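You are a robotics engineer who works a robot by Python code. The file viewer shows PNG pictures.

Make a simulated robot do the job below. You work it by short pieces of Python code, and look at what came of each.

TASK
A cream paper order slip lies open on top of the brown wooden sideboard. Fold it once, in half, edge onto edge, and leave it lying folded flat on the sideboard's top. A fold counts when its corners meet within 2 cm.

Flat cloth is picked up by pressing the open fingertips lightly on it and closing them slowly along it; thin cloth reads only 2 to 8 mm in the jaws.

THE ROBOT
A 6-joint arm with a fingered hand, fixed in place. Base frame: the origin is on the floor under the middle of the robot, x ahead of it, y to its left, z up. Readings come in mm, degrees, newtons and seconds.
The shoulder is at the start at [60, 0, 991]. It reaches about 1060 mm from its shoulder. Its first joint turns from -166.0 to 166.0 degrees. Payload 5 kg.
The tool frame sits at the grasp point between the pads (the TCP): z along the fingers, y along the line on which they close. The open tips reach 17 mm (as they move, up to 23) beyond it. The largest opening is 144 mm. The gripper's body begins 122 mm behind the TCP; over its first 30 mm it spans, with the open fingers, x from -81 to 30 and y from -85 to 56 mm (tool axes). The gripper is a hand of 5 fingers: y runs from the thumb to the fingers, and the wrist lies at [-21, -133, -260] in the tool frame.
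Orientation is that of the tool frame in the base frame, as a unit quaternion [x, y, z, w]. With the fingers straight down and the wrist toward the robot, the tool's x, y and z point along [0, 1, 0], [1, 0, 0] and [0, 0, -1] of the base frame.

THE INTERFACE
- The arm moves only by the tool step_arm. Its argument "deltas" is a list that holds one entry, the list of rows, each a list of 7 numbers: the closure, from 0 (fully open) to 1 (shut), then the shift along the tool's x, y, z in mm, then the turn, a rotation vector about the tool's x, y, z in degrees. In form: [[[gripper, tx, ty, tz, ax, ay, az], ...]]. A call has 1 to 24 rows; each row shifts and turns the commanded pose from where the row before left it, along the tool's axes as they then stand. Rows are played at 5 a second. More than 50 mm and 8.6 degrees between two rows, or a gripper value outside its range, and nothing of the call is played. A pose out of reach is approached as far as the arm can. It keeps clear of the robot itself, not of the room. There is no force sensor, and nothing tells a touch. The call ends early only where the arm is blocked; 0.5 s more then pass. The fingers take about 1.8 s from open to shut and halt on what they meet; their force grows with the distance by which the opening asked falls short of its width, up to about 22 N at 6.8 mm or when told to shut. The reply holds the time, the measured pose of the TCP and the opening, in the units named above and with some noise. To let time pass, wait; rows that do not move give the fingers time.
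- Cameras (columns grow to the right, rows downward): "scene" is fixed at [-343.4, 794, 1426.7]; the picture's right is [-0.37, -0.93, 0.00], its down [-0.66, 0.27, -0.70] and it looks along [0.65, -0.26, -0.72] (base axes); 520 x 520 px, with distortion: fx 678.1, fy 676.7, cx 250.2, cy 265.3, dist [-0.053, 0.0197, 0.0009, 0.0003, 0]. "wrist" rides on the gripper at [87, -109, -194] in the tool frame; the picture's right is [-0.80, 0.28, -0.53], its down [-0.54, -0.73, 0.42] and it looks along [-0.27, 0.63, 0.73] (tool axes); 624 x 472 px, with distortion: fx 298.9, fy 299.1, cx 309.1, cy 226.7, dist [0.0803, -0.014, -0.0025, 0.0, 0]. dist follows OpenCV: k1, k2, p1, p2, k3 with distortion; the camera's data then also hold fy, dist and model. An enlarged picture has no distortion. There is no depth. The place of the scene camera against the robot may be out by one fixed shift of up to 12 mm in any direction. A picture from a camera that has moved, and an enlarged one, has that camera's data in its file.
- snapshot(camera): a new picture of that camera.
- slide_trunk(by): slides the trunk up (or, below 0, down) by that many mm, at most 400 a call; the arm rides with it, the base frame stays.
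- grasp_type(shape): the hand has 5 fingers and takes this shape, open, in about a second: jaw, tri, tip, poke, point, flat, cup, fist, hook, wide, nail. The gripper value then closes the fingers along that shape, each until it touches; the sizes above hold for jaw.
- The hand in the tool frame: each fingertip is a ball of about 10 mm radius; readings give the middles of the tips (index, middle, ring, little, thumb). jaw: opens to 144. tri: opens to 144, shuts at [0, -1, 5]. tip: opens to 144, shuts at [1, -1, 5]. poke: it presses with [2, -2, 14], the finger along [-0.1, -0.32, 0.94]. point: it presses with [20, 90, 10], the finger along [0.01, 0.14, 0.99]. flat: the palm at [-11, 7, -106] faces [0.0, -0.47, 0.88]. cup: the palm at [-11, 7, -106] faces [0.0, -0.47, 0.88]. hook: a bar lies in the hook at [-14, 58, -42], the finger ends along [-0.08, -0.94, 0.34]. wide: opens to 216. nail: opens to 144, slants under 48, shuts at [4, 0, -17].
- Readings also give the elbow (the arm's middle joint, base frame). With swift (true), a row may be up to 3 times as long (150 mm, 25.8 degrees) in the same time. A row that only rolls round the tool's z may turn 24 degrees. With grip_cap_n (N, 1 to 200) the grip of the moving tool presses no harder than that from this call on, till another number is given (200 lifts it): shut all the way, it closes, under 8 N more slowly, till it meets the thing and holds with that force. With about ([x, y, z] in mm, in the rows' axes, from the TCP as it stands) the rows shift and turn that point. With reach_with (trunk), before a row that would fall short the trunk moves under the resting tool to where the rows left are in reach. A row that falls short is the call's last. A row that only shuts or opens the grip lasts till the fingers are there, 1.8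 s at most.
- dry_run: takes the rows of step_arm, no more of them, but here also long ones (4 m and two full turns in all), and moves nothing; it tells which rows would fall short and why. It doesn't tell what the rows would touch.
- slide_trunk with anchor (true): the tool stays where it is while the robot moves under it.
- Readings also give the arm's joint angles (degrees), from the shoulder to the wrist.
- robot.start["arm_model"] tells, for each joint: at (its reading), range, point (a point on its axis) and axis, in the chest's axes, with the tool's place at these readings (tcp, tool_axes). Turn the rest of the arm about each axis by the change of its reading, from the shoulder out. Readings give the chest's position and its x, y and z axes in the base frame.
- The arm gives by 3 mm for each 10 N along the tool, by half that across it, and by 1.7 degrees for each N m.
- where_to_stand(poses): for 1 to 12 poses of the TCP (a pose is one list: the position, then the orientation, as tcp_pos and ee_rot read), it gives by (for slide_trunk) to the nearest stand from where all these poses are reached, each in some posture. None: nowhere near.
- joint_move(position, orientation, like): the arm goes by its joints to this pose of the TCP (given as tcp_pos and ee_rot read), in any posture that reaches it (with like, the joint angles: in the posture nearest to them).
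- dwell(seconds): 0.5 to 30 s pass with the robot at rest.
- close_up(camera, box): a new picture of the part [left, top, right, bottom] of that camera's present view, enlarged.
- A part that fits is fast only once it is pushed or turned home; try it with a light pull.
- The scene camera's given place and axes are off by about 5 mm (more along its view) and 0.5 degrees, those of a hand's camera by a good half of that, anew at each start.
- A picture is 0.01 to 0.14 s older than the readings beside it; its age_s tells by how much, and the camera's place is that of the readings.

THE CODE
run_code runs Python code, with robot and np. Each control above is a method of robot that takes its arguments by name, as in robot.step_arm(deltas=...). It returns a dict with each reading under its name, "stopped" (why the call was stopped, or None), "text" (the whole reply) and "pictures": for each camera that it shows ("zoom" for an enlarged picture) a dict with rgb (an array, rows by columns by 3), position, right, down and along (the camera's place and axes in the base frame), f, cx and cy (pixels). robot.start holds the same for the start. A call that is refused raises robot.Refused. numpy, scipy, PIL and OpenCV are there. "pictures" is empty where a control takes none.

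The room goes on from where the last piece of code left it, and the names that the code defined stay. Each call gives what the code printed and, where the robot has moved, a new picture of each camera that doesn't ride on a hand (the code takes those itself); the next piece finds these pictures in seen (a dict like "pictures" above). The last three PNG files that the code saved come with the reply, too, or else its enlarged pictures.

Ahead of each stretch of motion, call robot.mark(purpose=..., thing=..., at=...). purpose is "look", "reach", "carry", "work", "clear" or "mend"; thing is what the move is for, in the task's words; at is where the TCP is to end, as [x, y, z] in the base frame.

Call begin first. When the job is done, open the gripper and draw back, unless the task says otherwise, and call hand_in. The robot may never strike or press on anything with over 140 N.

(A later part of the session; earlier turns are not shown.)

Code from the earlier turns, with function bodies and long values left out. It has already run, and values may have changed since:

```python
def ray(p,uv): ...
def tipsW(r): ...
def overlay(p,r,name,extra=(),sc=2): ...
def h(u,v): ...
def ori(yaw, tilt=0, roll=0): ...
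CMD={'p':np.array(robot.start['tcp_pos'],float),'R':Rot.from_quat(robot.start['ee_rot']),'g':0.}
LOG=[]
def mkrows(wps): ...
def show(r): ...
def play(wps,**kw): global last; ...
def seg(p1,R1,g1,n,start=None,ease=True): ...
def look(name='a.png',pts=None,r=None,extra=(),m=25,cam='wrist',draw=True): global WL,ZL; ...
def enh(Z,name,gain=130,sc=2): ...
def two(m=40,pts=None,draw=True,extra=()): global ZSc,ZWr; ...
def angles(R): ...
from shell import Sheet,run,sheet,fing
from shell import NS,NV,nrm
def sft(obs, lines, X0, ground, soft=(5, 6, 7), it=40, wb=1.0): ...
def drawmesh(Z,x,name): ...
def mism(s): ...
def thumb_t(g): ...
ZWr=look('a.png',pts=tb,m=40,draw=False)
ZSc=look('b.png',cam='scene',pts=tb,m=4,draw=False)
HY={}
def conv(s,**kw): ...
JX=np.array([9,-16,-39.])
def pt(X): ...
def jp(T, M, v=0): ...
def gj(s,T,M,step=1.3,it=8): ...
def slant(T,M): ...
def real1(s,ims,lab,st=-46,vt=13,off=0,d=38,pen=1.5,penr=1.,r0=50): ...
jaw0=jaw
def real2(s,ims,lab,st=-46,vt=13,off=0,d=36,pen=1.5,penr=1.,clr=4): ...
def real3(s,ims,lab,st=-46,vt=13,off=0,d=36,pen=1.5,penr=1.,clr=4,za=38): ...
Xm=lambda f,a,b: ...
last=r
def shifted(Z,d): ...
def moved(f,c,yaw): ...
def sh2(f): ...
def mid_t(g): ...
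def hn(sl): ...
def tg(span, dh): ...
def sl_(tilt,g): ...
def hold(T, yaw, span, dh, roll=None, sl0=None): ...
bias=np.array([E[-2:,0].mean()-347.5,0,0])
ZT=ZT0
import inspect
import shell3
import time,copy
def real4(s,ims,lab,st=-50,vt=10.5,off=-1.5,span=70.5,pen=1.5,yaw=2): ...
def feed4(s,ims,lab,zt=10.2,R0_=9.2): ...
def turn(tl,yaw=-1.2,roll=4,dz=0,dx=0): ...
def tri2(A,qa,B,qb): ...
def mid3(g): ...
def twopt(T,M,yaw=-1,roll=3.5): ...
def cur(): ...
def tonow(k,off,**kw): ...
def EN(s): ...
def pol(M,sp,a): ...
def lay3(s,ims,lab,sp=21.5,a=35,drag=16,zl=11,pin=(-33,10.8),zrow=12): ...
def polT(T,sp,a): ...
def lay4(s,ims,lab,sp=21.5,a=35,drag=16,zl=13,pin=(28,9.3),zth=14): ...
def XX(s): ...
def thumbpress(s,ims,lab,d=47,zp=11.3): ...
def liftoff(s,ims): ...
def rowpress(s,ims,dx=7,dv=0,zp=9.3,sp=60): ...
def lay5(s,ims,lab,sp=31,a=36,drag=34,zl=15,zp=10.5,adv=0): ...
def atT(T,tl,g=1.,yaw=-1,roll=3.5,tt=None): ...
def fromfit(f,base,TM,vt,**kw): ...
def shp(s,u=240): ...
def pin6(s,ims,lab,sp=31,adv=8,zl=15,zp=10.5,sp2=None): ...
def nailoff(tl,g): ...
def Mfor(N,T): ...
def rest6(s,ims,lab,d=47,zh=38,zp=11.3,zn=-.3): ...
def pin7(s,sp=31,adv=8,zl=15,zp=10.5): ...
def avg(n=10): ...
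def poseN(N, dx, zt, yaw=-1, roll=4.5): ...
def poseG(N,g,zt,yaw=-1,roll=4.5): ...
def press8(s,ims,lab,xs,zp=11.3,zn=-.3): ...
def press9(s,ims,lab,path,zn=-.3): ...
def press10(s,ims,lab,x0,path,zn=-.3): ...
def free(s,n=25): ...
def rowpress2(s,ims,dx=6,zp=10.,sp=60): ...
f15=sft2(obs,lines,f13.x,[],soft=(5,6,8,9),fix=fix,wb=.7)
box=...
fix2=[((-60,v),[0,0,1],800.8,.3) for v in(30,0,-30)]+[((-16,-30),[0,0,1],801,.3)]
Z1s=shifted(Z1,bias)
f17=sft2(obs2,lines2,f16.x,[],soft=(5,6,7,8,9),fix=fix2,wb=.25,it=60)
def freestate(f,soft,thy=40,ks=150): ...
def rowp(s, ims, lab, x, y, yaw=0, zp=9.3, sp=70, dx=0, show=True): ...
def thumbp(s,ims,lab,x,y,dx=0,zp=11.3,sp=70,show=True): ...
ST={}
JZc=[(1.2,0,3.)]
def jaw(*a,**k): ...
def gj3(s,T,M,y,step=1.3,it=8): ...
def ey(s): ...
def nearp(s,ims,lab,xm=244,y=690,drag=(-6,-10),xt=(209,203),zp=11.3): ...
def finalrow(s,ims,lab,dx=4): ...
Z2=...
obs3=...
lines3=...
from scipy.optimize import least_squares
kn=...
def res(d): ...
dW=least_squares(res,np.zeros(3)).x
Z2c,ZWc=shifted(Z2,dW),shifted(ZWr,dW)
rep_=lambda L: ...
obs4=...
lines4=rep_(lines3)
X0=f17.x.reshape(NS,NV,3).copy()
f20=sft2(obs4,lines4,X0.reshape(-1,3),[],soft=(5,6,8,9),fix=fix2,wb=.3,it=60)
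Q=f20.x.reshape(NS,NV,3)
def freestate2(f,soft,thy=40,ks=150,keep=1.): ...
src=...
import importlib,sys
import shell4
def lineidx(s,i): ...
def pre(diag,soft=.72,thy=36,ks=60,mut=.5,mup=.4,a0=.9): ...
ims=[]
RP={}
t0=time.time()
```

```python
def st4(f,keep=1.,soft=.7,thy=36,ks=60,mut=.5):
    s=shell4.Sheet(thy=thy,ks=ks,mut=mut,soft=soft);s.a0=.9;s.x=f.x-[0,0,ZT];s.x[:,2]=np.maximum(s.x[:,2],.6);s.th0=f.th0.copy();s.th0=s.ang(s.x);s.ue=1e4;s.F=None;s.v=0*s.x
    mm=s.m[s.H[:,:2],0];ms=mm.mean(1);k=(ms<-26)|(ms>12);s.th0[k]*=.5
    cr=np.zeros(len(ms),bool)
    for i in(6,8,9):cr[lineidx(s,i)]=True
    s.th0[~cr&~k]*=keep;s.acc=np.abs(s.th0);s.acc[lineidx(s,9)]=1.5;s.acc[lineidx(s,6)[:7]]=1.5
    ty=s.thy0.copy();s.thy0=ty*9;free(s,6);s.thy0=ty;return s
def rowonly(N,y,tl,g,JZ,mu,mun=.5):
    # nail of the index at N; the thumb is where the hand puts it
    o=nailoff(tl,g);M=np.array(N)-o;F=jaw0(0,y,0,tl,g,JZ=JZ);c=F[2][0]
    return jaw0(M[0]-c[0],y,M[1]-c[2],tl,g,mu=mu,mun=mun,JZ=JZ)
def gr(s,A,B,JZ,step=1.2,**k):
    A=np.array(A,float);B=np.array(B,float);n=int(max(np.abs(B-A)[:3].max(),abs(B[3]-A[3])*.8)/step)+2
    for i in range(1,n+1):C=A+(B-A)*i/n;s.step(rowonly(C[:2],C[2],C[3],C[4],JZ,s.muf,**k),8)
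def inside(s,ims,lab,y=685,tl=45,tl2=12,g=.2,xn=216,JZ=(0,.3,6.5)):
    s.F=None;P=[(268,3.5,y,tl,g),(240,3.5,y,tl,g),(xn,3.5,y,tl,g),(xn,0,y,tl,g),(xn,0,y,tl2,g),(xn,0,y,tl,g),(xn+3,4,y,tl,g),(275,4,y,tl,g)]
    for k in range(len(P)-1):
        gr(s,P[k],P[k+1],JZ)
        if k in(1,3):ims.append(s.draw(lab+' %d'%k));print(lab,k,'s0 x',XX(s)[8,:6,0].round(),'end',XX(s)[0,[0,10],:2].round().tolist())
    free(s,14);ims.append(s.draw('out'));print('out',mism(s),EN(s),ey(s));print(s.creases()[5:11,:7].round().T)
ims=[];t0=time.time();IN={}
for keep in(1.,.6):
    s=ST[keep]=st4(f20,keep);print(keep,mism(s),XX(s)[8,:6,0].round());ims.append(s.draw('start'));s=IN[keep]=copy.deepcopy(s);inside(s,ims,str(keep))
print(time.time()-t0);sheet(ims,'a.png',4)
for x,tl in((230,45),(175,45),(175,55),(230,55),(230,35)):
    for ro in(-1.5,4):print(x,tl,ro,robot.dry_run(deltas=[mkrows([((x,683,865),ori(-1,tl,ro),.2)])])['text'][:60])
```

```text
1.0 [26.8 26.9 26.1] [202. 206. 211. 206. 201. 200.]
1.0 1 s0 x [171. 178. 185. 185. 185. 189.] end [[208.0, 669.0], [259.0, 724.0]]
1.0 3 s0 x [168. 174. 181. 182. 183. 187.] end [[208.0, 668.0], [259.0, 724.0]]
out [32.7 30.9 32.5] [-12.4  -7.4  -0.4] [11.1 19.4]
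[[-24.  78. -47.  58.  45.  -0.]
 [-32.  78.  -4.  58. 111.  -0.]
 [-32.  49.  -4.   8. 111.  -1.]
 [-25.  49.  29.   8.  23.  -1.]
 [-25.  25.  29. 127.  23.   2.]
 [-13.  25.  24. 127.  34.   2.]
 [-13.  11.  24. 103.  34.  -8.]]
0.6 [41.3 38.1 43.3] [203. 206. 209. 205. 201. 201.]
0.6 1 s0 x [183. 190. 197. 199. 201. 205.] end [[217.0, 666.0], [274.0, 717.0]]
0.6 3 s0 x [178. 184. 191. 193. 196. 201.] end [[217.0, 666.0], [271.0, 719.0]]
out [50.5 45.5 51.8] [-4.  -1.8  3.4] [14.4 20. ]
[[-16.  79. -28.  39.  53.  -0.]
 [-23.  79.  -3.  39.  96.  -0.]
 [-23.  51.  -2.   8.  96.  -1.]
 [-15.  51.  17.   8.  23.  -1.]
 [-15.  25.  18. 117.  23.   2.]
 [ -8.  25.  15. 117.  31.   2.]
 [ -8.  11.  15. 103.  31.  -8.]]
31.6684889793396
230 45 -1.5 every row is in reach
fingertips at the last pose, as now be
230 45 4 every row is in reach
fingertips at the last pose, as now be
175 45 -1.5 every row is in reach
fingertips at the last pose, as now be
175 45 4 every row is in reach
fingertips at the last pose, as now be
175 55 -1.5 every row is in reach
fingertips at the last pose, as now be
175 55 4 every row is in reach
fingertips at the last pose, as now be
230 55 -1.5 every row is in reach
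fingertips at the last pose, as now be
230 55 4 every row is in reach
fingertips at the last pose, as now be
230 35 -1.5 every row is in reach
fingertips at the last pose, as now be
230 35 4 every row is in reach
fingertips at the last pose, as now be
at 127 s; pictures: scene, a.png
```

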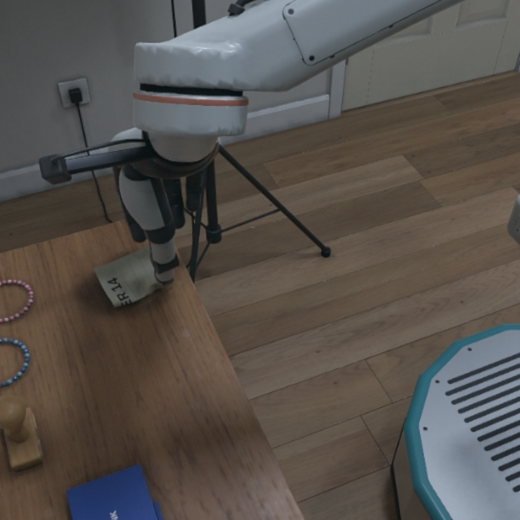

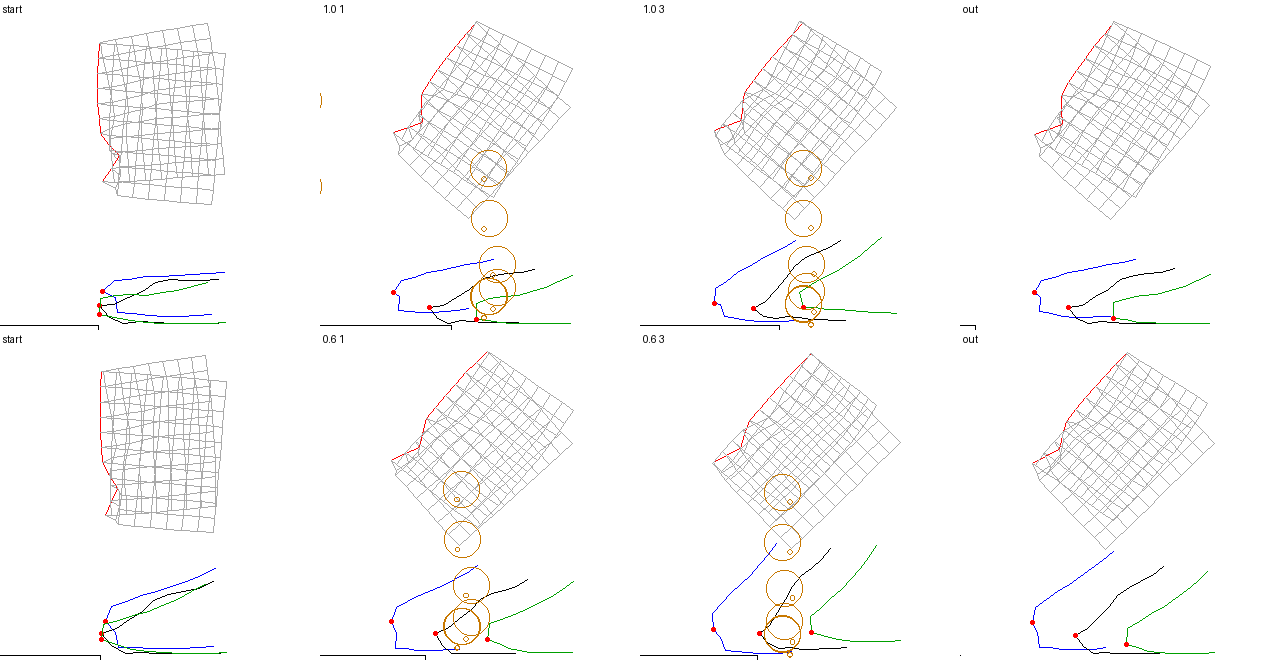

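```python
import os,multiprocessing as mp;print(os.cpu_count())
def pre2(diag,l7,l8,soft=.72,thy=36,ks=60,mut=.5,mup=.4,a0=.9):
    s=shell4.Sheet(thy=thy,diag=diag,ks=ks,mut=mut,mup=mup,soft=soft);s.a0=a0
    s.setline(5,[-33,-28,-24,-18,-14,-8,-6,-4,0,0]);s.setline(6,[100,98,92,80,66,50,35,25,20,20]);s.setline(7,l7)
    s.setline(8,l8);s.setline(9,[100,100,98,92,85,80,75,70,66,62])
    s.x=f15.x-[0,0,ZT];s.x[:,2]=np.maximum(s.x[:,2],.6);s.ue=1e4;s.vt=725;s.F=None;s.v=0*s.x;s.TM=np.array([[209.9,32.6],[257,10.6]]);s.acc=np.abs(s.th0)
    ty=s.thy0.copy();s.thy0=ty*9
    for _ in range(12):s.step(jaw(*jp(*s.TM,725),mu=s.muf),8);s.v=0*s.x
    s.thy0=ty;s.P=jp(*s.TM,725);return s
import io,contextlib
def job(a):
    diag,l7,l8,ks,path=a;ims=[];o=io.StringIO()
    with contextlib.redirect_stdout(o):
        s=pre2(diag,l7,l8,ks=ks);ims.append(s.draw(diag+' pre'))
        press9(s,ims,diag,path);A=s.TM.copy();gj(s,A[0]+[0,10],A[1]+[0,10]);gj(s,A[0]+[0,45],A[1]+[0,45],step=2.5);free(s,14);ims.append(s.draw('free'));print('free',mism(s),EN(s),ey(s))
    return s,ims,o.getvalue()
pa=[(210,29,0),(211,21,0),(212,13,1)];pb=[(213,32,0),(213,29,0),(212,21,0),(212,13,1)]
A=[('alt',[-15,-15,-15,-12,-8,-8,-8,-8,-8,-8],[-15,-20,-20,-10,5,20,35,50,58,62],60,pa),('uni',[-15,-15,-15,-12,-8,-8,-8,-8,-8,-8],[-15,-20,-20,-10,5,20,35,50,58,62],60,pa),('alt',[-30,-30,-30,-20,-8,-8,-8,-8,-8,-8],[-5,-5,-5,-5,5,20,35,50,58,62],15,pb),('alt',[-8]*10,[-10,-35,-35,-25,0,20,35,50,58,62],15,pb)]
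t0=time.time();out=[job(a) for a in A];print(time.time()-t0)
for s,i,t in out:print(t)
sheet([i for o in out for i in o[1]],'a.png',6)
```

```text
2
29.518364191055298
alt thumb [-0.7  5.3 10.7] fold [195. 198. 199. 202.]
[[-33.  65. -15. 148.  -6.   0.   0.]
 [-18.  51. -12. 152. -19.   0.   0.]
 [ -8.  32.  -8. 159.   8.   0.   0.]
 [ -4.  25.  -8. 145.  67.   0.   0.]
 [  0.  20.  -8. 127.  83.  -1. -25.]]
free [ 3.7  7.1 17.1] [-1.4  1.2  4.6] [3.1 3.4]

uni thumb [-0.7  5.4 10.8] fold [195. 198. 199. 202.]
[[-33.  61. -15. 144. -17.   0.   0.]
 [-18.  39. -12. 151. -11.   0.   0.]
 [ -8.  26.  -8. 154.  -5.   0.   0.]
 [ -4.  25.  -8. 145.  42.   0.   0.]
 [  0.  20.  -8. 130.  69.   0.  -1.]]
free [18.8 19.2 20.2] [-2.  -0.6  0.5] [1.4 1.9]

alt thumb [-0.1  6.1 12.5] fold [192. 197. 199. 199.]
[[-33.  34. -13. 132.  50.   0.   0.]
 [-18.  24. -16. 119.  97.   0.   0.]
 [ -8.  18.  -8. 106. 114. -17.   0.]
 [ -4.  25.  -8.  92. 133. -22.   0.]
 [  0.  20.  -8.  71. 152. -14.   0.]]
free [ 6.9 13.1 10.6] [ 2.5  6.8 11.1] [6.3 6.9]

alt thumb [-0.3  6.  12.4] fold [192. 197. 199. 199.]
[[-33.  33.  -8. 131.  48.   0.   0.]
 [-18.  23.  -8. 119.  96.   0.   0.]
 [ -8.  18.  -8. 106. 114. -18.   0.]
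 [ -4.  25.  -8.  92. 133. -22.   0.]
 [  0.  20.  -8.  71. 151. -14.   0.]]
free [ 6.9 13.  10.6] [ 2.4  6.7 11. ] [6.3 6.8]
at 127 s; pictures: a.png
```

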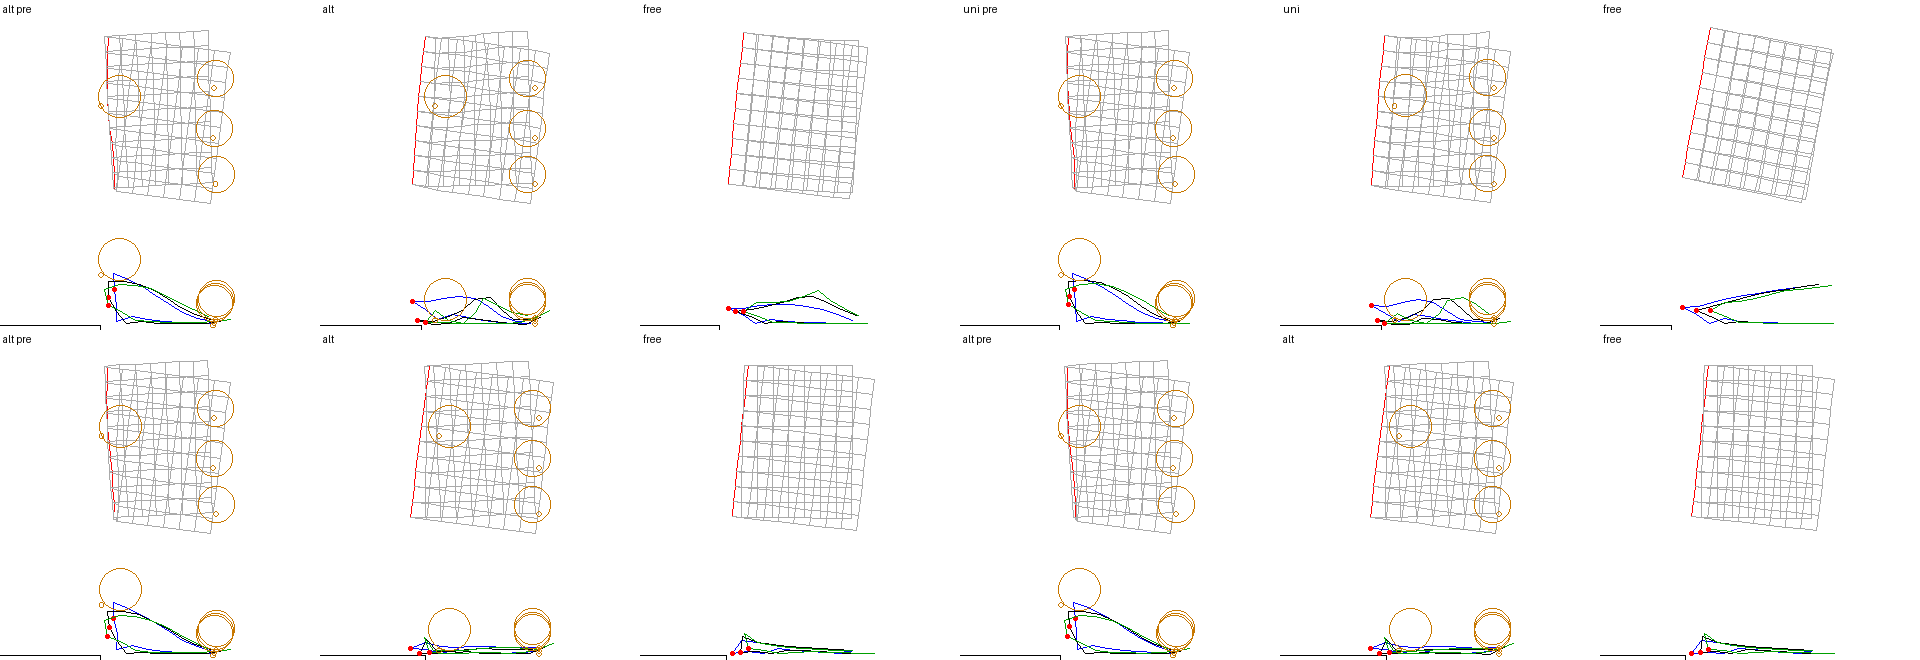

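```python
s3=inspect.getsource(sft).replace('def sft(','def sft3(').replace("wb=1.)","wb=1.,fix=(),wd=4.,we=4.,wt=1.)").replace("        J=np.vstack(J)","        for sv,n_,val,w_ in fix:\n            B=bil([sv])[0];J.append(w_*np.outer(B,n_).reshape(1,-1));R.append([w_*((B@x)@np.array(n_,float)-val)])\n        J=np.vstack(J)")
s3=s3.replace("J.append(4*A.reshape(len(l),-1));R.append(4*(l-sh.l0))","wl=np.where(sh.l0>9,wd,we);J.append(wl[:,None]*A.reshape(len(l),-1));R.append(wl*(l-sh.l0))")
s3=s3.replace("sh.th0=sh.ang(x);sh.x=x;return sh","sh.th0=sh.ang(x);sh.x=x;sh.err=np.array(err);return sh")
exec(s3)
obs5=[o for o in obs4 if o[2] not in((-14,-32),(-12,-18.3),(0,-18.3),(7.9,-32),(7.9,-38.1),(-15.9,-38.1))]
lines5=lines4+[(Z2c,(812,720),-38.1),(Z1s,(785,305),-38.1),(Z1s,(510,377),-18.3)]
FT={}
for wd in(4,.4):
    f=FT[wd]=sft3(obs5,lines5,X0.reshape(-1,3),[],soft=(5,6,7,8,9),fix=fix2,wb=.2,it=70,wd=wd)
    l=nrm(f.x[f.E[:,0]]-f.x[f.E[:,1]]);st=(l/f.l0-1)*100;dg=f.l0>9;print('diag strain max',np.abs(st[dg]).max().round(1),'edge',np.abs(st[~dg]).max().round(1))
    Q=f.x.reshape(NS,NV,3);print(Q[4:13,[0,1,2,3,4,5]][:,:,[0,2]].transpose(1,2,0).round(0).reshape(12,-1)-np.array([200,800]*6)[:,None])
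drawmesh(Z1s,FT[.4].x,'b.png');drawmesh(Z2c,FT[.4].x,'a.png')
```

```text
rms 0.34
diag strain max 2.9 edge 8.4
[[24. 16.  9.  5.  1.  4. 12. 20. 28.]
 [ 3.  3.  6. 13. 19. 26. 25. 26. 24.]
 [25. 17.  9.  6.  4.  4. 12. 20. 28.]
 [ 3.  4.  4. 10. 17. 25. 25. 25. 24.]
 [26. 18. 10.  9.  8.  4. 11. 19. 27.]
 [ 3.  3.  1.  8. 16. 22. 25. 25. 24.]
 [27. 19. 11.  5.  3.  4. 12. 19. 27.]
 [ 2.  2.  0.  5. 13. 19. 22. 25. 24.]
 [28. 20. 12.  5.  0.  5. 12. 20. 27.]
 [ 1.  1.  0.  3. 10. 14. 18. 21. 24.]
 [28. 20. 12.  5. -1.  7. 14. 20. 26.]
 [ 0.  1.  0.  2.  8.  9. 12. 16. 21.]]
rms 0.22
diag strain max 11.9 edge 7.8
[[26. 18. 10.  6.  2.  4. 12. 20. 28.]
 [ 2.  2.  5. 11. 17. 25. 25. 25. 24.]
 [26. 18. 10.  6.  3.  4. 12. 20. 27.]
 [ 1.  2.  2.  8. 15. 23. 23. 24. 24.]
 [27. 19. 11.  9.  8.  4. 11. 19. 27.]
 [ 1.  2.  0.  8. 15. 21. 24. 24. 24.]
 [28. 20. 12.  7.  5.  4. 12. 19. 27.]
 [ 1.  2.  0.  5. 13. 19. 21. 24. 24.]
 [28. 20. 13.  5.  2.  6. 13. 20. 27.]
 [ 1.  2.  0.  2.  9. 15. 17. 21. 24.]
 [29. 21. 13.  5.  0.  7. 15. 20. 27.]
 [ 0.  2.  0.  1.  7.  9. 12. 18. 21.]]
at 127 s; pictures: b.png, a.png
```

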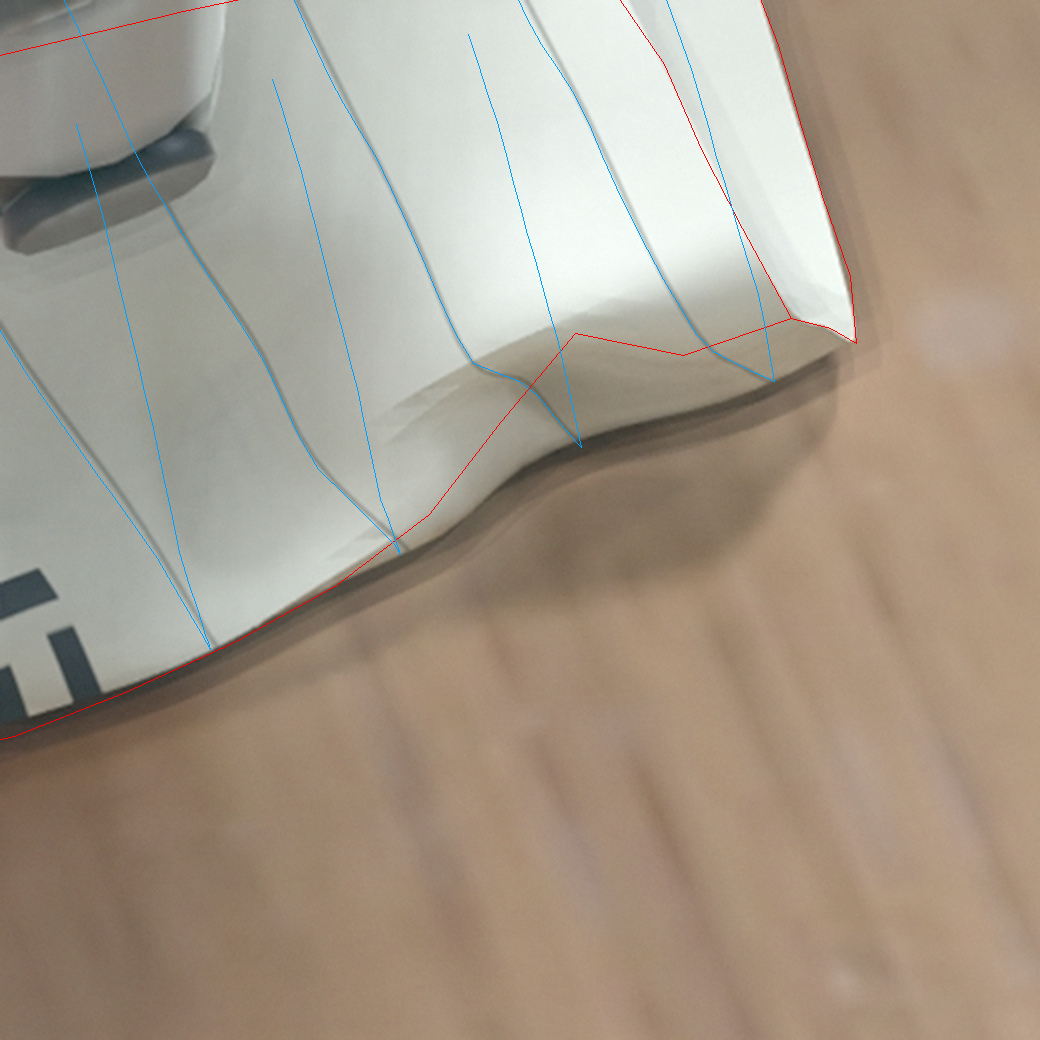

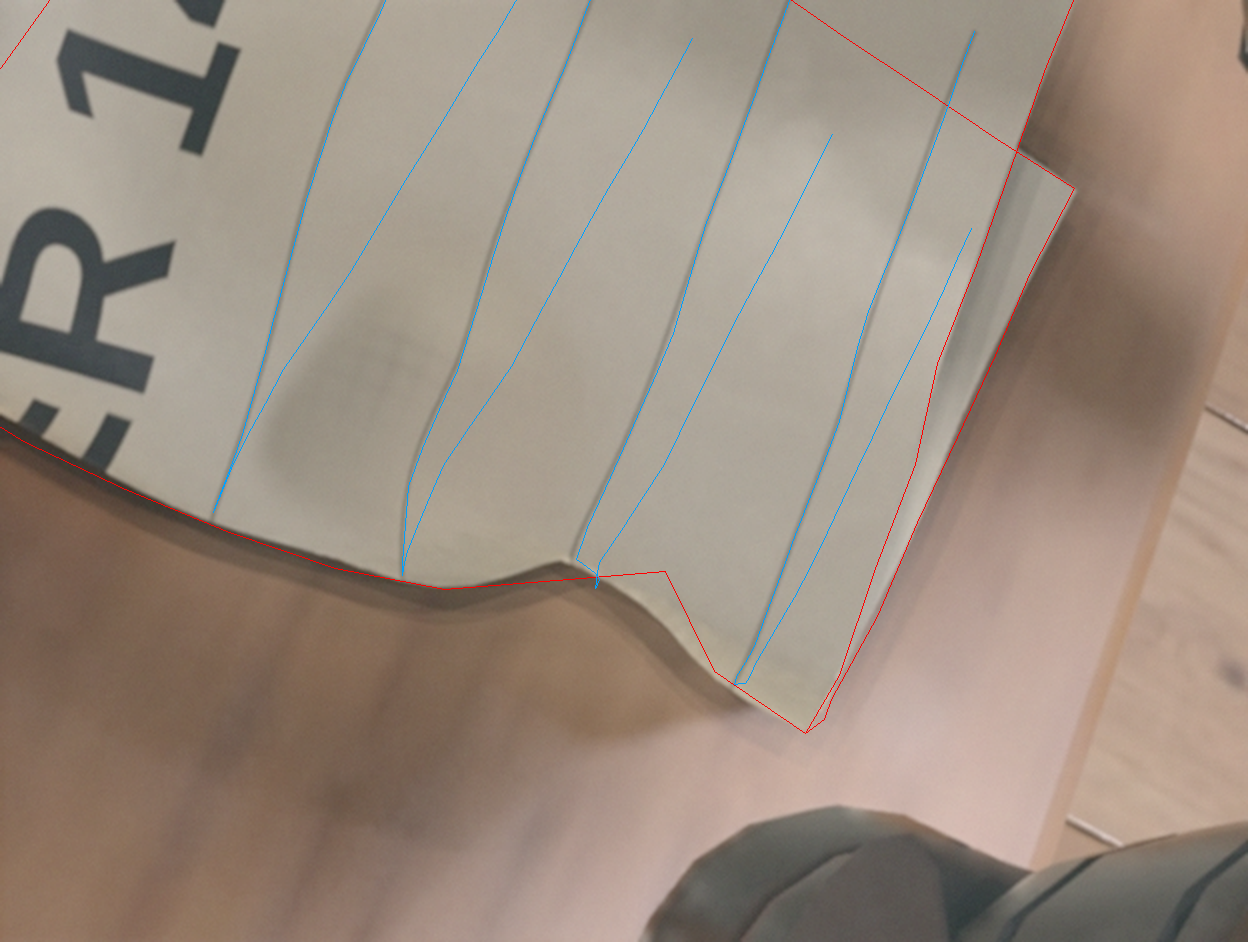

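```python
def st5(f,keep=1.,k0=1.,soft=.7,thy=36,ks=60,mut=.5,diag='alt',kd=1.):
    s=shell4.Sheet(thy=thy,ks=ks,mut=mut,soft=soft,diag=diag);s.a0=.9;x=f.x-[0,0,ZT];x[:,2]=np.maximum(x[:,2],.6);s.x=x
    s.th0=np.zeros(len(s.H));s.th0[lineidx(s,8)]=1.5;s.th0[lineidx(s,9)]=1;s.th0=s.ang(s.x);s.ue=1e4;s.F=None;s.v=0*s.x
    le=nrm(s.m[s.H[:,0]]-s.m[s.H[:,1]]);s.kb=s.kb*np.where(le>9,kd,1)
    mm=s.m[s.H[:,:2],0];ms=mm.mean(1);k=(ms<-26)|(ms>12);s.th0[k]*=.7
    cr=np.zeros(len(ms),bool)
    for i in(6,8,9):cr[lineidx(s,i)]=True
    s.th0[~cr&~k]*=keep;s.acc=np.abs(s.th0)*k0;s.acc[cr]=np.abs(s.th0[cr]);s.acc[lineidx(s,9)]=1.5;s.acc[lineidx(s,6)[:7]]=1.5
    ty=s.thy0.copy();s.thy0=ty*9;free(s,6);s.thy0=ty;return s
def foldline(s):
    X=XX(s);i=X[:,:,0].argmin(0);P=X[i,np.arange(NV)];return P
def zpress(s,ims,lab,v,dx=4,JZ=(4,0,1.5),tl=8,g=.66,zn=-.6,drag=(0,0),who=2,show=True):
    # finger 'who' lands over material line v, its centre dx inside the creased middle's line
    X=XX(s);a=X[8,9];b=X[8,5];y=np.interp(v,np.linspace(-38.1,38.1,NV),X[9,:,1]);x=np.mean(X[8,5:10,0])+dx
    o=nailoff(tl,g);Ny=y-JX[who];jz=JZ[0]
    A=[x+o[0]-drag[0],max(X[8:11,:,2].max()+3,12)+jz,Ny-drag[1],tl,g];B=[x+o[0],zn+jz,Ny,tl,g];s.F=None;s.v=0*s.x
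    gr(s,A,B,JZ);ims.append(s.draw(lab+' v%d'%v));gr(s,B,[A[0],A[1]+4,A[2],tl,g],JZ,step=2);free(s,8)
    if show:print(lab,v,mism(s),EN(s),ey(s),'fold i',XX(s)[:,:,0].argmin(0),'h',XX(s)[9,[0,2,5,10],2].round())
ims=[];t0=time.time();ZP={}
for nm,f,kw in(('A',FT[4],dict(keep=1.)),('B',FT[.4],dict(keep=1.,ks=8,k0=0)),('C',FT[.4],dict(keep=1,ks=8,kd=.2,k0=0,diag='uni'))):
    s=ST[nm]=st5(f,**kw);print(nm,mism(s),EN(s),ey(s),XX(s)[8,:6,0].round());ims.append(s.draw(nm));s=copy.deepcopy(s)
    for v in(-10,-21,-32):zpress(s,ims,nm,v)
    ims.append(s.draw('free'));ZP[nm]=s
print(time.time()-t0);sheet(ims,'a.png',5)
```

```text
A [30.2 26.1 29.1] [-7.5 -0.5  8.8] [17.6 16.5] [204. 207. 210. 205. 201. 200.]
A -10 [41.7 34.8 41.7] [ 0.3  2.  10.2] [13.4 10.6] fold i [8 7 7 8 8 8 8 8 8 8 8] h [23. 19.  9.  7.]
A -21 [26.5 19.9 25.6] [-5.5 -0.9  6.2] [14.  10.1] fold i [7 7 7 7 8 8 8 8 8 8 8] h [21. 17.  5.  7.]
A -32 [51.6 53.9 51.6] [16.1 18.1 24.6] [3.6 0.4] fold i [8 9 9 8 8 8 8 8 8 8 8] h [21. 17.  8.  7.]
B [43.3 38.3 42.9] [ 0.8  4.9 14. ] [16.2 14.6] [203. 204. 208. 204. 201. 200.]
B -10 [29.1  6.4 31.2] [ 0.1 -0.9  0.7] [10.3  3.7] fold i [8 7 7 8 8 8 8 8 8 8 8] h [26. 18.  5.  7.]
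B -21 [13.2  5.  23.9] [-3.1 -1.9  0.2] [6.3 3.7] fold i [7 7 7 7 8 8 8 8 8 8 8] h [24. 16.  5. 10.]
B -32 [18.2 13.7 21.4] [-2.2 -1.4  1.5] [6.  4.5] fold i [7 7 7 7 8 8 8 8 8 8 8] h [21. 16.  5.  9.]
C [43.2 32.  40.5] [-1.3  3.1 11.5] [18.3 16. ] [203. 205. 208. 204. 201. 200.]
C -10 [33.1  8.7 38.4] [12.3  3.7 -0.1] [7.7 1.2] fold i [9 9 9 8 8 8 8 8 8 8 8] h [22. 15.  4. 11.]
C -21 [39.7  8.5 41.4] [13.6  4.   1.3] [10.5  3.3] fold i [9 9 9 8 8 8 8 8 8 8 8] h [24. 15.  5. 11.]
C -32 [23.7 11.2 38. ] [14.4  4.8  1.2] [0.2 0.4] fold i [9 9 9 8 8 8 8 8 8 8 8] h [17. 13.  4.  9.]
55.95711088180542
at 127 s; pictures: a.png
```

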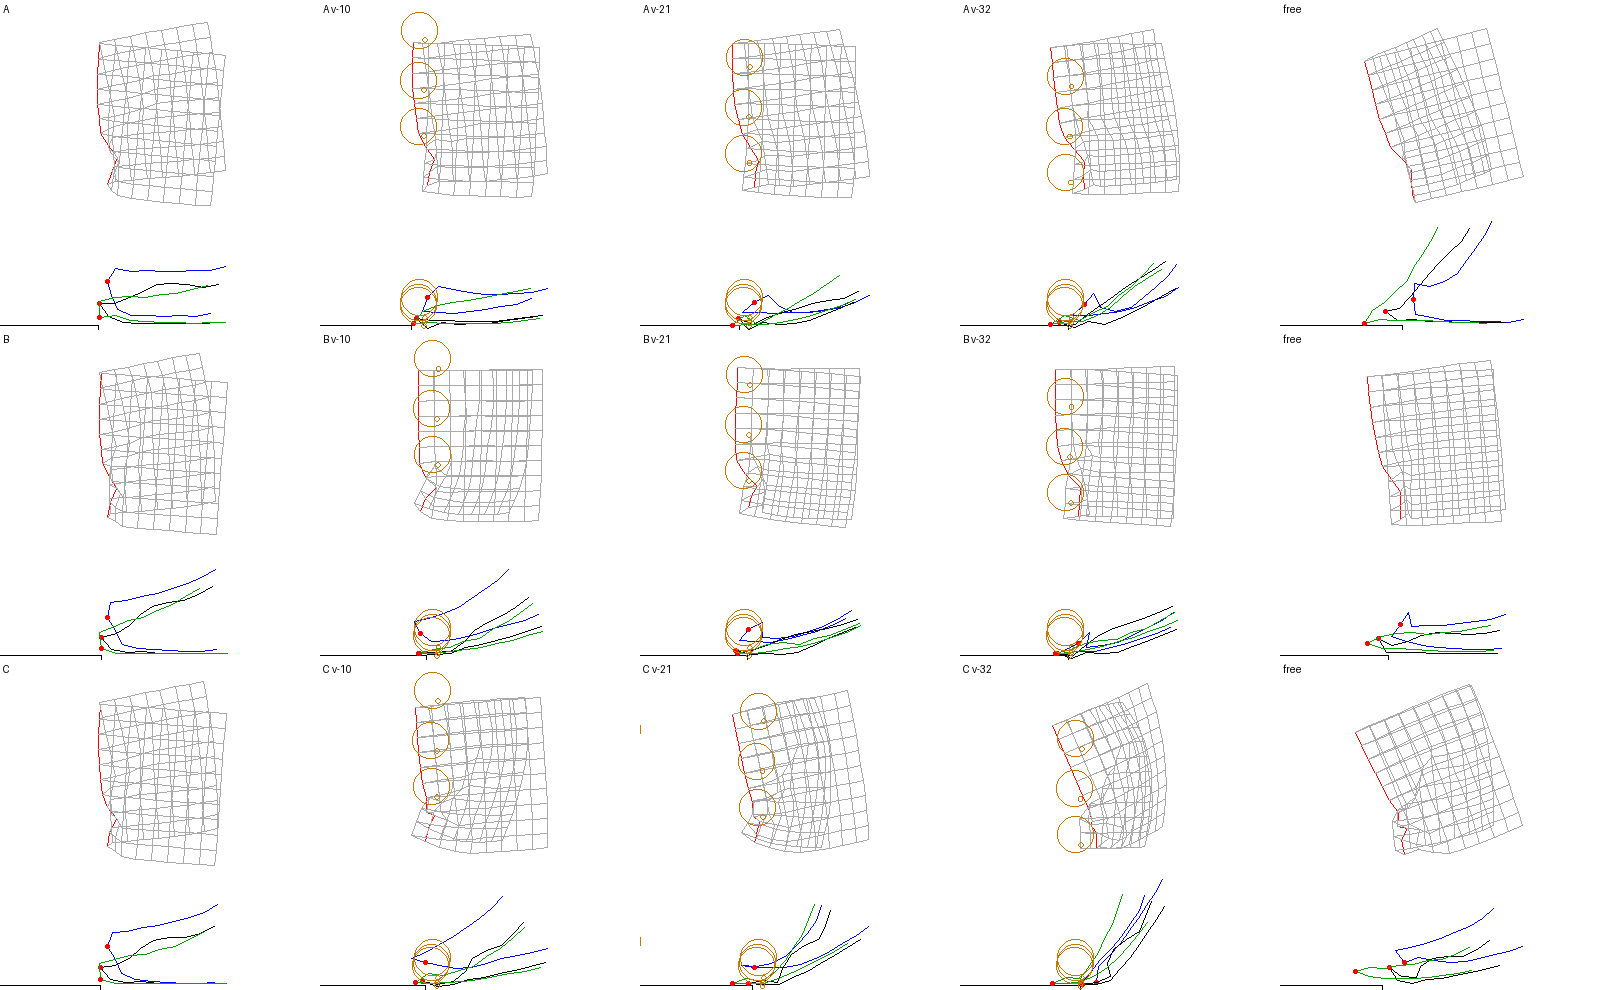

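```python
import inspect
print(CMD)
two()
```

```text
{'p': array([208., 686., 868.]), 'R': Rotation.from_matrix(array([[ 0. ,  1. , -0.1],
                            [ 1. , -0. ,  0. ],
                            [ 0. , -0.1, -1. ]])), 'g': 0.6}
at 127 s; pictures: a.png, b.png
```

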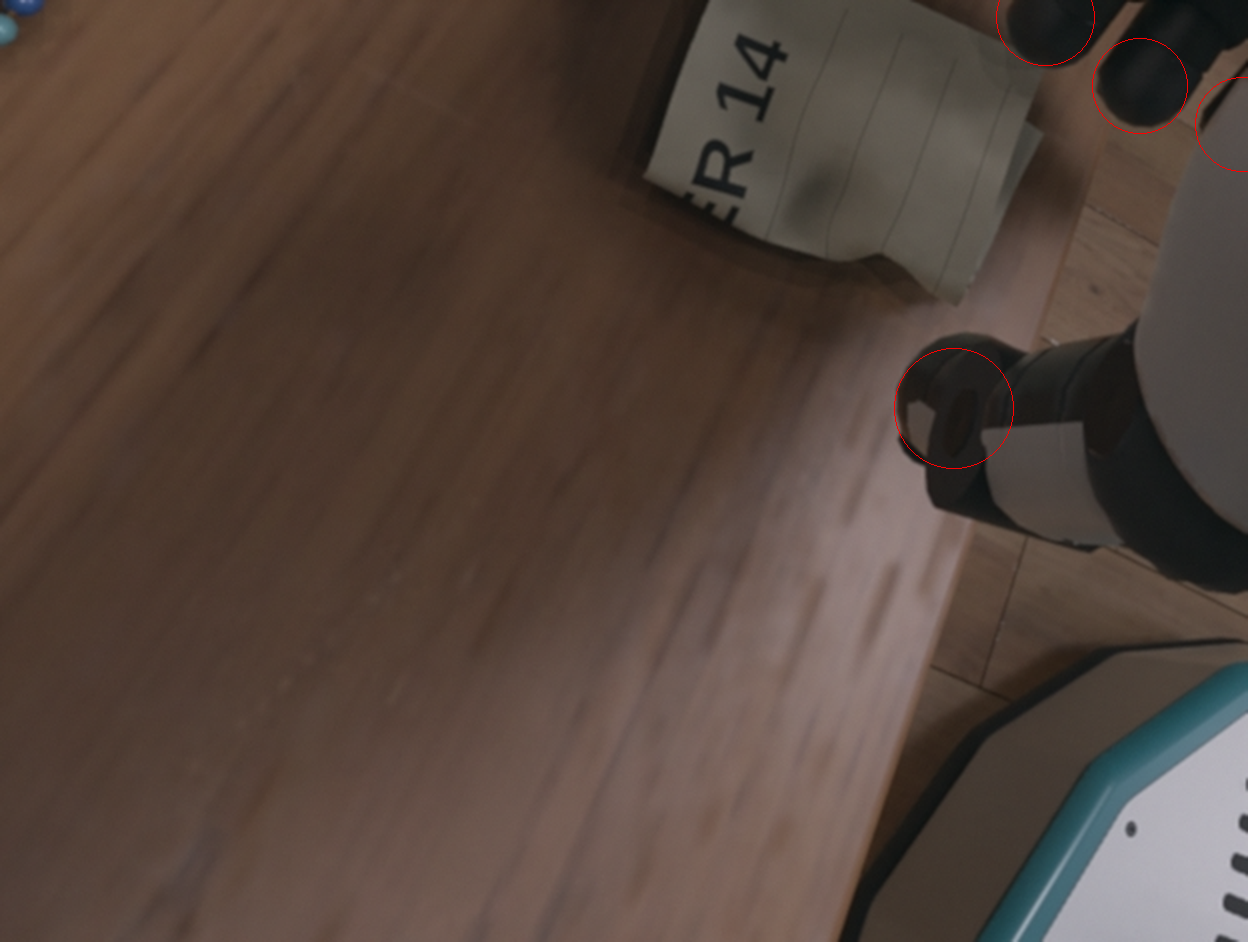

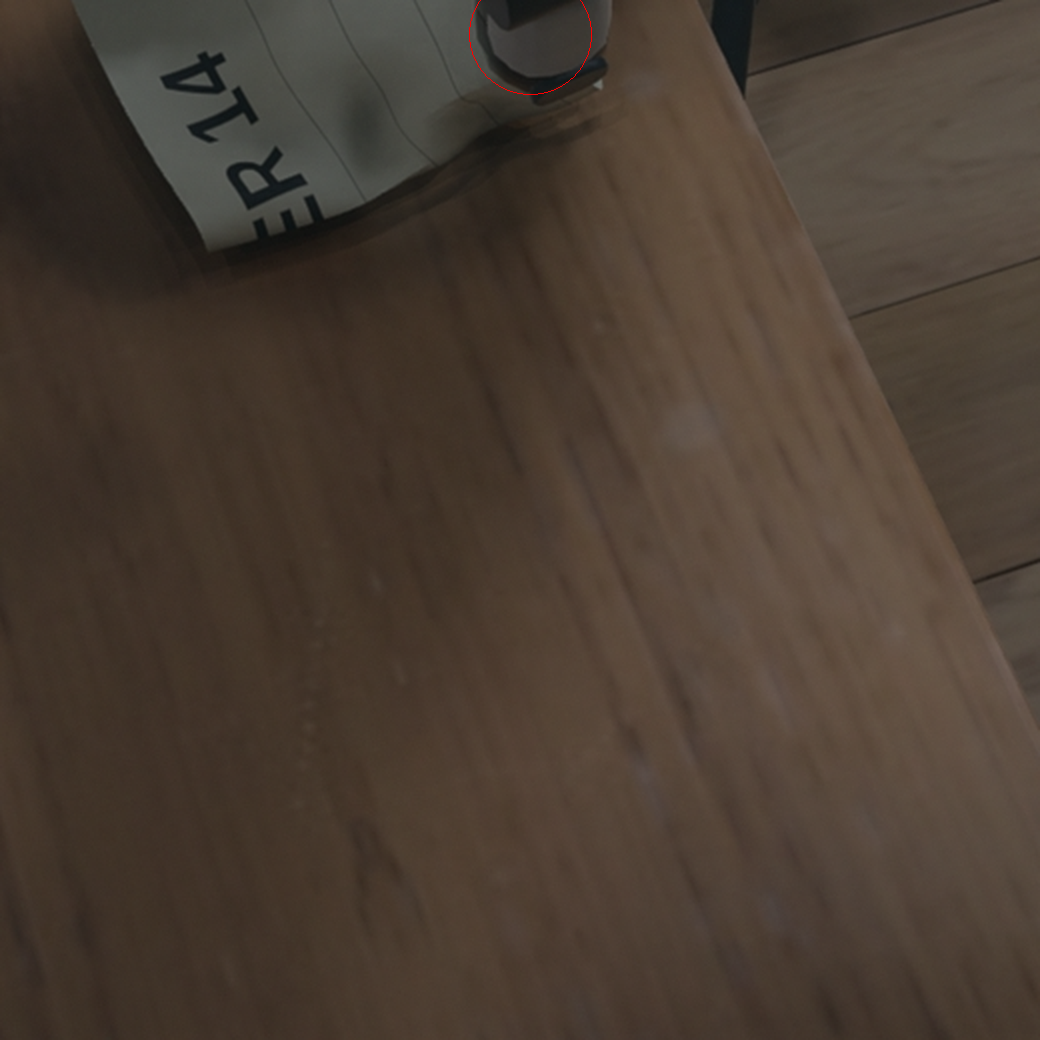

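```python
two(m=12,pts=box,draw=False)
enh(ZWr,'a.png',sc=1);enh(ZSc,'b.png',sc=1)
print(box)
```

```text
[[190. 670. 800.]
 [190. 760. 800.]
 [275. 670. 800.]
 [275. 760. 800.]
 [200. 760. 835.]
 [200. 670. 835.]
 [265. 760. 840.]
 [265. 670. 840.]]
at 127 s; pictures: a.png, b.png
```

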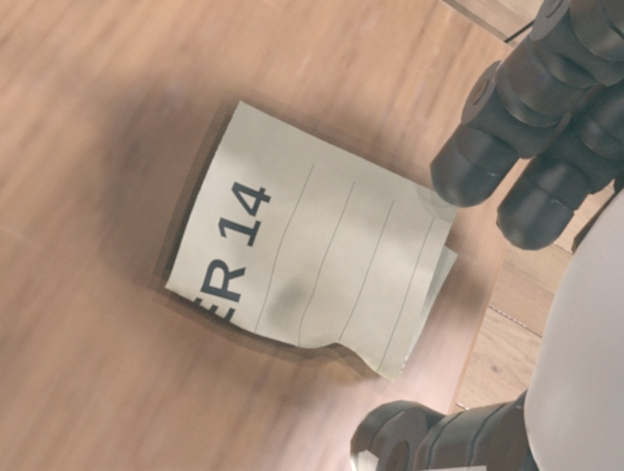

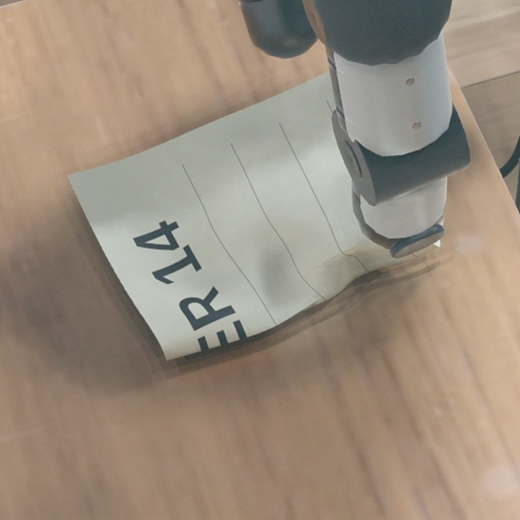

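```python
np.set_printoptions(precision=1,suppress=True,linewidth=200)
print(np.array(last['fingertips']))
for k in FT: print(k,type(FT[k]))
F=FT[4]
try:
    X=XX(F)
except Exception as e:
    print(e); X=np.array(F).reshape(17,11,3)
print(X.shape)
for i in range(5,14): print(i,'x',X[i,:,0].round(),'z',X[i,:,2].round())
print('y',X[8,:,1].round(),X[9,:,1].round())
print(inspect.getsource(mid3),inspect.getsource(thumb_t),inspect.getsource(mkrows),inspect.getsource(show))
for c,r in LOG[-14:]:
    print(c['p'],np.round(angles(c['R']),1),round(c['g'],3),tipsW(r)[[1,4]].round(1).tolist())
```

```text
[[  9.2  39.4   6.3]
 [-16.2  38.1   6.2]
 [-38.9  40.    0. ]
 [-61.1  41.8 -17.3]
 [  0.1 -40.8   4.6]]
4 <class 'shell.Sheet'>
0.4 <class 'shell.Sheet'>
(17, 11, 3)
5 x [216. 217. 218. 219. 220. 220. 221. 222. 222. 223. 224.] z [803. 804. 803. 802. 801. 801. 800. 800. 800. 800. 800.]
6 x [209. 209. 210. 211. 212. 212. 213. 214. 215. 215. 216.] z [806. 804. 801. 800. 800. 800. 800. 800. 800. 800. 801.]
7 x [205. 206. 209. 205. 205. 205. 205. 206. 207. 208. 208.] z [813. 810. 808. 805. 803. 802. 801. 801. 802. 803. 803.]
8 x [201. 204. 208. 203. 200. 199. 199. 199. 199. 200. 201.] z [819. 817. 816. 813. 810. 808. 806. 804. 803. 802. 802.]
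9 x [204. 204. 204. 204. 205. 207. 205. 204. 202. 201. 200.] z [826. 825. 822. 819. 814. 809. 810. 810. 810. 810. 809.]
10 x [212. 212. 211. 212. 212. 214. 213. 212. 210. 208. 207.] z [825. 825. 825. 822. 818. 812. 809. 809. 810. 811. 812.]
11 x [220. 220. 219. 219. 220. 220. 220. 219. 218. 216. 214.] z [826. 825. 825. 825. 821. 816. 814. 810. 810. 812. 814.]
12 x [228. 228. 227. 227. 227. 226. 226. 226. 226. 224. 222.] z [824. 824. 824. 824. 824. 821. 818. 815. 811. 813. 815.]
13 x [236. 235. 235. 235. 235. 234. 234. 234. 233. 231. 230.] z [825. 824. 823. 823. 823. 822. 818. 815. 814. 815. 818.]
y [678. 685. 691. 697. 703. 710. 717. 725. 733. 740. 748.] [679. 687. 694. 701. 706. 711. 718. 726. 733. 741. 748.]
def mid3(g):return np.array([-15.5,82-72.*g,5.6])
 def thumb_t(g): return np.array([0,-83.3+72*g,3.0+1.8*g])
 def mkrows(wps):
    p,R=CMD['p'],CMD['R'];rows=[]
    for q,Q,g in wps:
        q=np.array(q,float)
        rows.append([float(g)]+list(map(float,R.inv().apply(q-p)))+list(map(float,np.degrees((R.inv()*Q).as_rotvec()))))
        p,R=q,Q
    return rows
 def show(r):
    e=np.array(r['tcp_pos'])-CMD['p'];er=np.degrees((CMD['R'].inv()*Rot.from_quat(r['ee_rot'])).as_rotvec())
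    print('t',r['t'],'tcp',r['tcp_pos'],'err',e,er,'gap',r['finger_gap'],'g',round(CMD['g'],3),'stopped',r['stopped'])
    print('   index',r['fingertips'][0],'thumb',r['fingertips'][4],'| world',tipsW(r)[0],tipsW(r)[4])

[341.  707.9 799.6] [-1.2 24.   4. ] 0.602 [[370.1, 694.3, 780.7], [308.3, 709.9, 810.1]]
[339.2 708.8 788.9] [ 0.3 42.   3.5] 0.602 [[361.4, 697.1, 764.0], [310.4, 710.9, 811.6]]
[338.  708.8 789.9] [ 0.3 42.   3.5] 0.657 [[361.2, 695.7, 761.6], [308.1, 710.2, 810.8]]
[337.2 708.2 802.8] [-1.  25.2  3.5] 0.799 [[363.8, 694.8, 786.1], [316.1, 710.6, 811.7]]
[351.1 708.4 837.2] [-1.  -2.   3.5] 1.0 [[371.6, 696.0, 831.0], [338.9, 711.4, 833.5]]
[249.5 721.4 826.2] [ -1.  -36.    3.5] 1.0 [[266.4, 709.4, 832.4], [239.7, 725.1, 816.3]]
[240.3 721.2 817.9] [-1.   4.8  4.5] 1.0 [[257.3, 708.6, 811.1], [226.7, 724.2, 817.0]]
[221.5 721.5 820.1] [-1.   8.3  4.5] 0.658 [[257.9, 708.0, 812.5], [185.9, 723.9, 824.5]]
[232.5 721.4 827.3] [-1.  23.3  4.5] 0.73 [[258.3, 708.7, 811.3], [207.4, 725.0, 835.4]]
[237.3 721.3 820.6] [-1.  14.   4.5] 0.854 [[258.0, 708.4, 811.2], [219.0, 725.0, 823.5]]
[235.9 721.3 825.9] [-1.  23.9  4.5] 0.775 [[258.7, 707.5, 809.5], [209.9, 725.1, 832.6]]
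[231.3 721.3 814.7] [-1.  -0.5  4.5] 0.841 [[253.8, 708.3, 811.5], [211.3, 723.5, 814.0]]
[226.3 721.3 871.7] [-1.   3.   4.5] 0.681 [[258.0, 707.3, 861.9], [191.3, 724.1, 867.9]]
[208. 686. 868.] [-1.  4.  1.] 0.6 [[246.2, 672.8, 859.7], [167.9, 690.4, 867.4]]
at 127 s; pictures: none, as the robot has not moved
```

```python
BI=np.array([1,2.3,.5])
def ring3(g): return np.array([-38.9,83-72*g,0.])
def poseR(x,y,z,tl=4,roll=10,g=.6,yaw=0):
    R=ori(yaw,tl,roll);return np.array([x,y,z],float)-BI-R.apply(ring3(g)),R,g
P1=poseR(207,703,826)
print(P1[0],P1[0]+BI+P1[1].apply(np.array(last['fingertips'])))
robot.mark(purpose='work',thing='cream paper order slip',at=list(map(float,poseR(207,703,812)[0])))
A=poseR(209,701,845)
w=seg(*A,6,ease=False)+seg(*P1,4,start=A,ease=False)
play(w)
print(tipsW(last))
two(m=12,pts=box,draw=False)
enh(ZWr,'a.png',sc=2);enh(ZSc,'b.png',sc=1)
```

```text
[166.8 739.  835. ] [[206.8 751.5 828.2]
 [205.2 726.4 824. ]
 [207.2 703.  826. ]
 [209.9 678.1 839. ]
 [126.8 742.2 833.9]]
t 129.4 tcp [166.1, 742.2, 834.8] err [-0.7  3.2 -0.2] [ 0.1 -0.  -0. ] gap 56.6 g 0.6 stopped None
   index [9.2, 39.4, 6.3] thumb [0.1, -40.8, 4.6] | world [205.1 752.4 827.4] [125.1 743.1 833.2]
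[[205.1 752.4 827.4]
 [203.5 727.3 823.2]
 [205.5 703.9 825.2]
 [208.3 679.1 838.2]
 [125.1 743.1 833.2]]
at 129 s; pictures: scene, a.png, b.png
```

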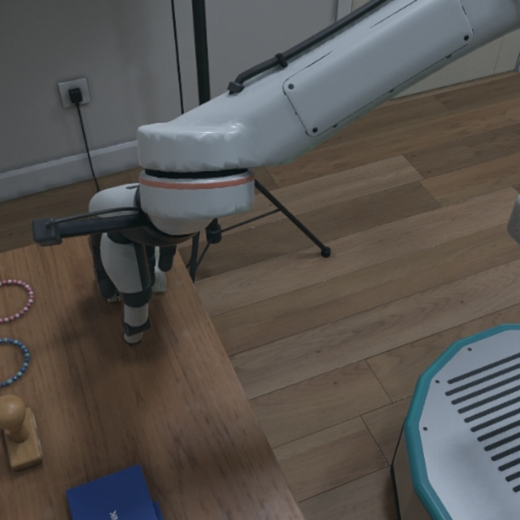

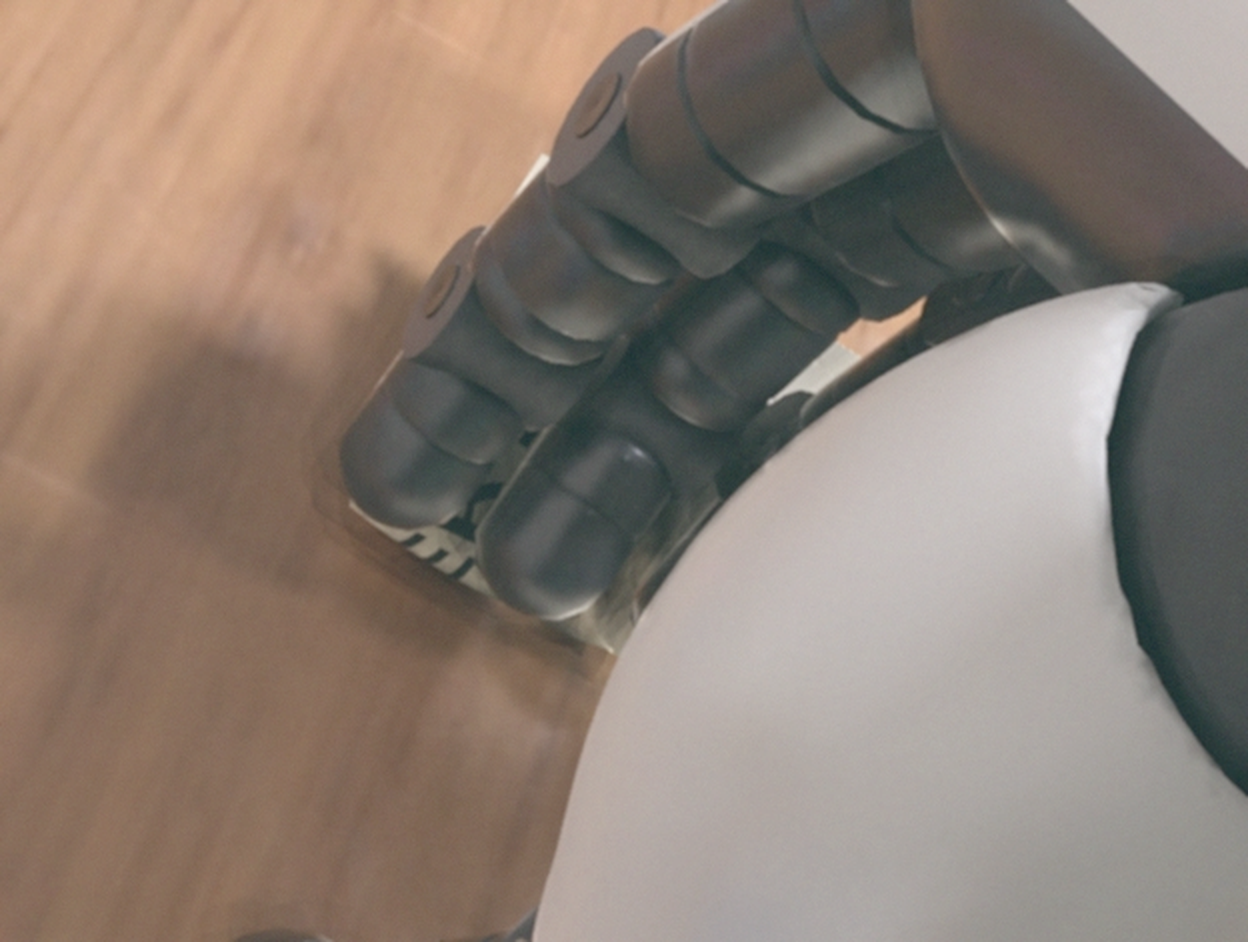

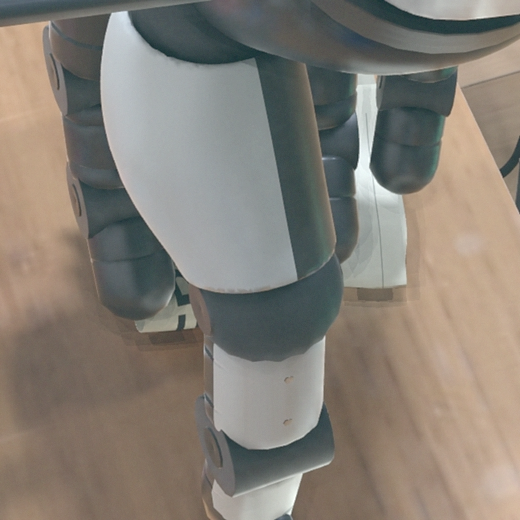

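```python
print(bias)
nb=np.array([[195,672,800],[195,712,800],[225,672,830],[225,712,830.]])
def near(name='b.png',gain=130):
    global ZN
    ZN=look('tmp.png',cam='scene',pts=nb,m=8,draw=False);enh(ZN,name,gain=gain,sc=2)
near()
Zs=shifted(ZSc,bias)
overlay(Zs,last,'a.png')
```

```text
[1.7 0.  0. ]
at 129 s; pictures: tmp.png, b.png, a.png
```

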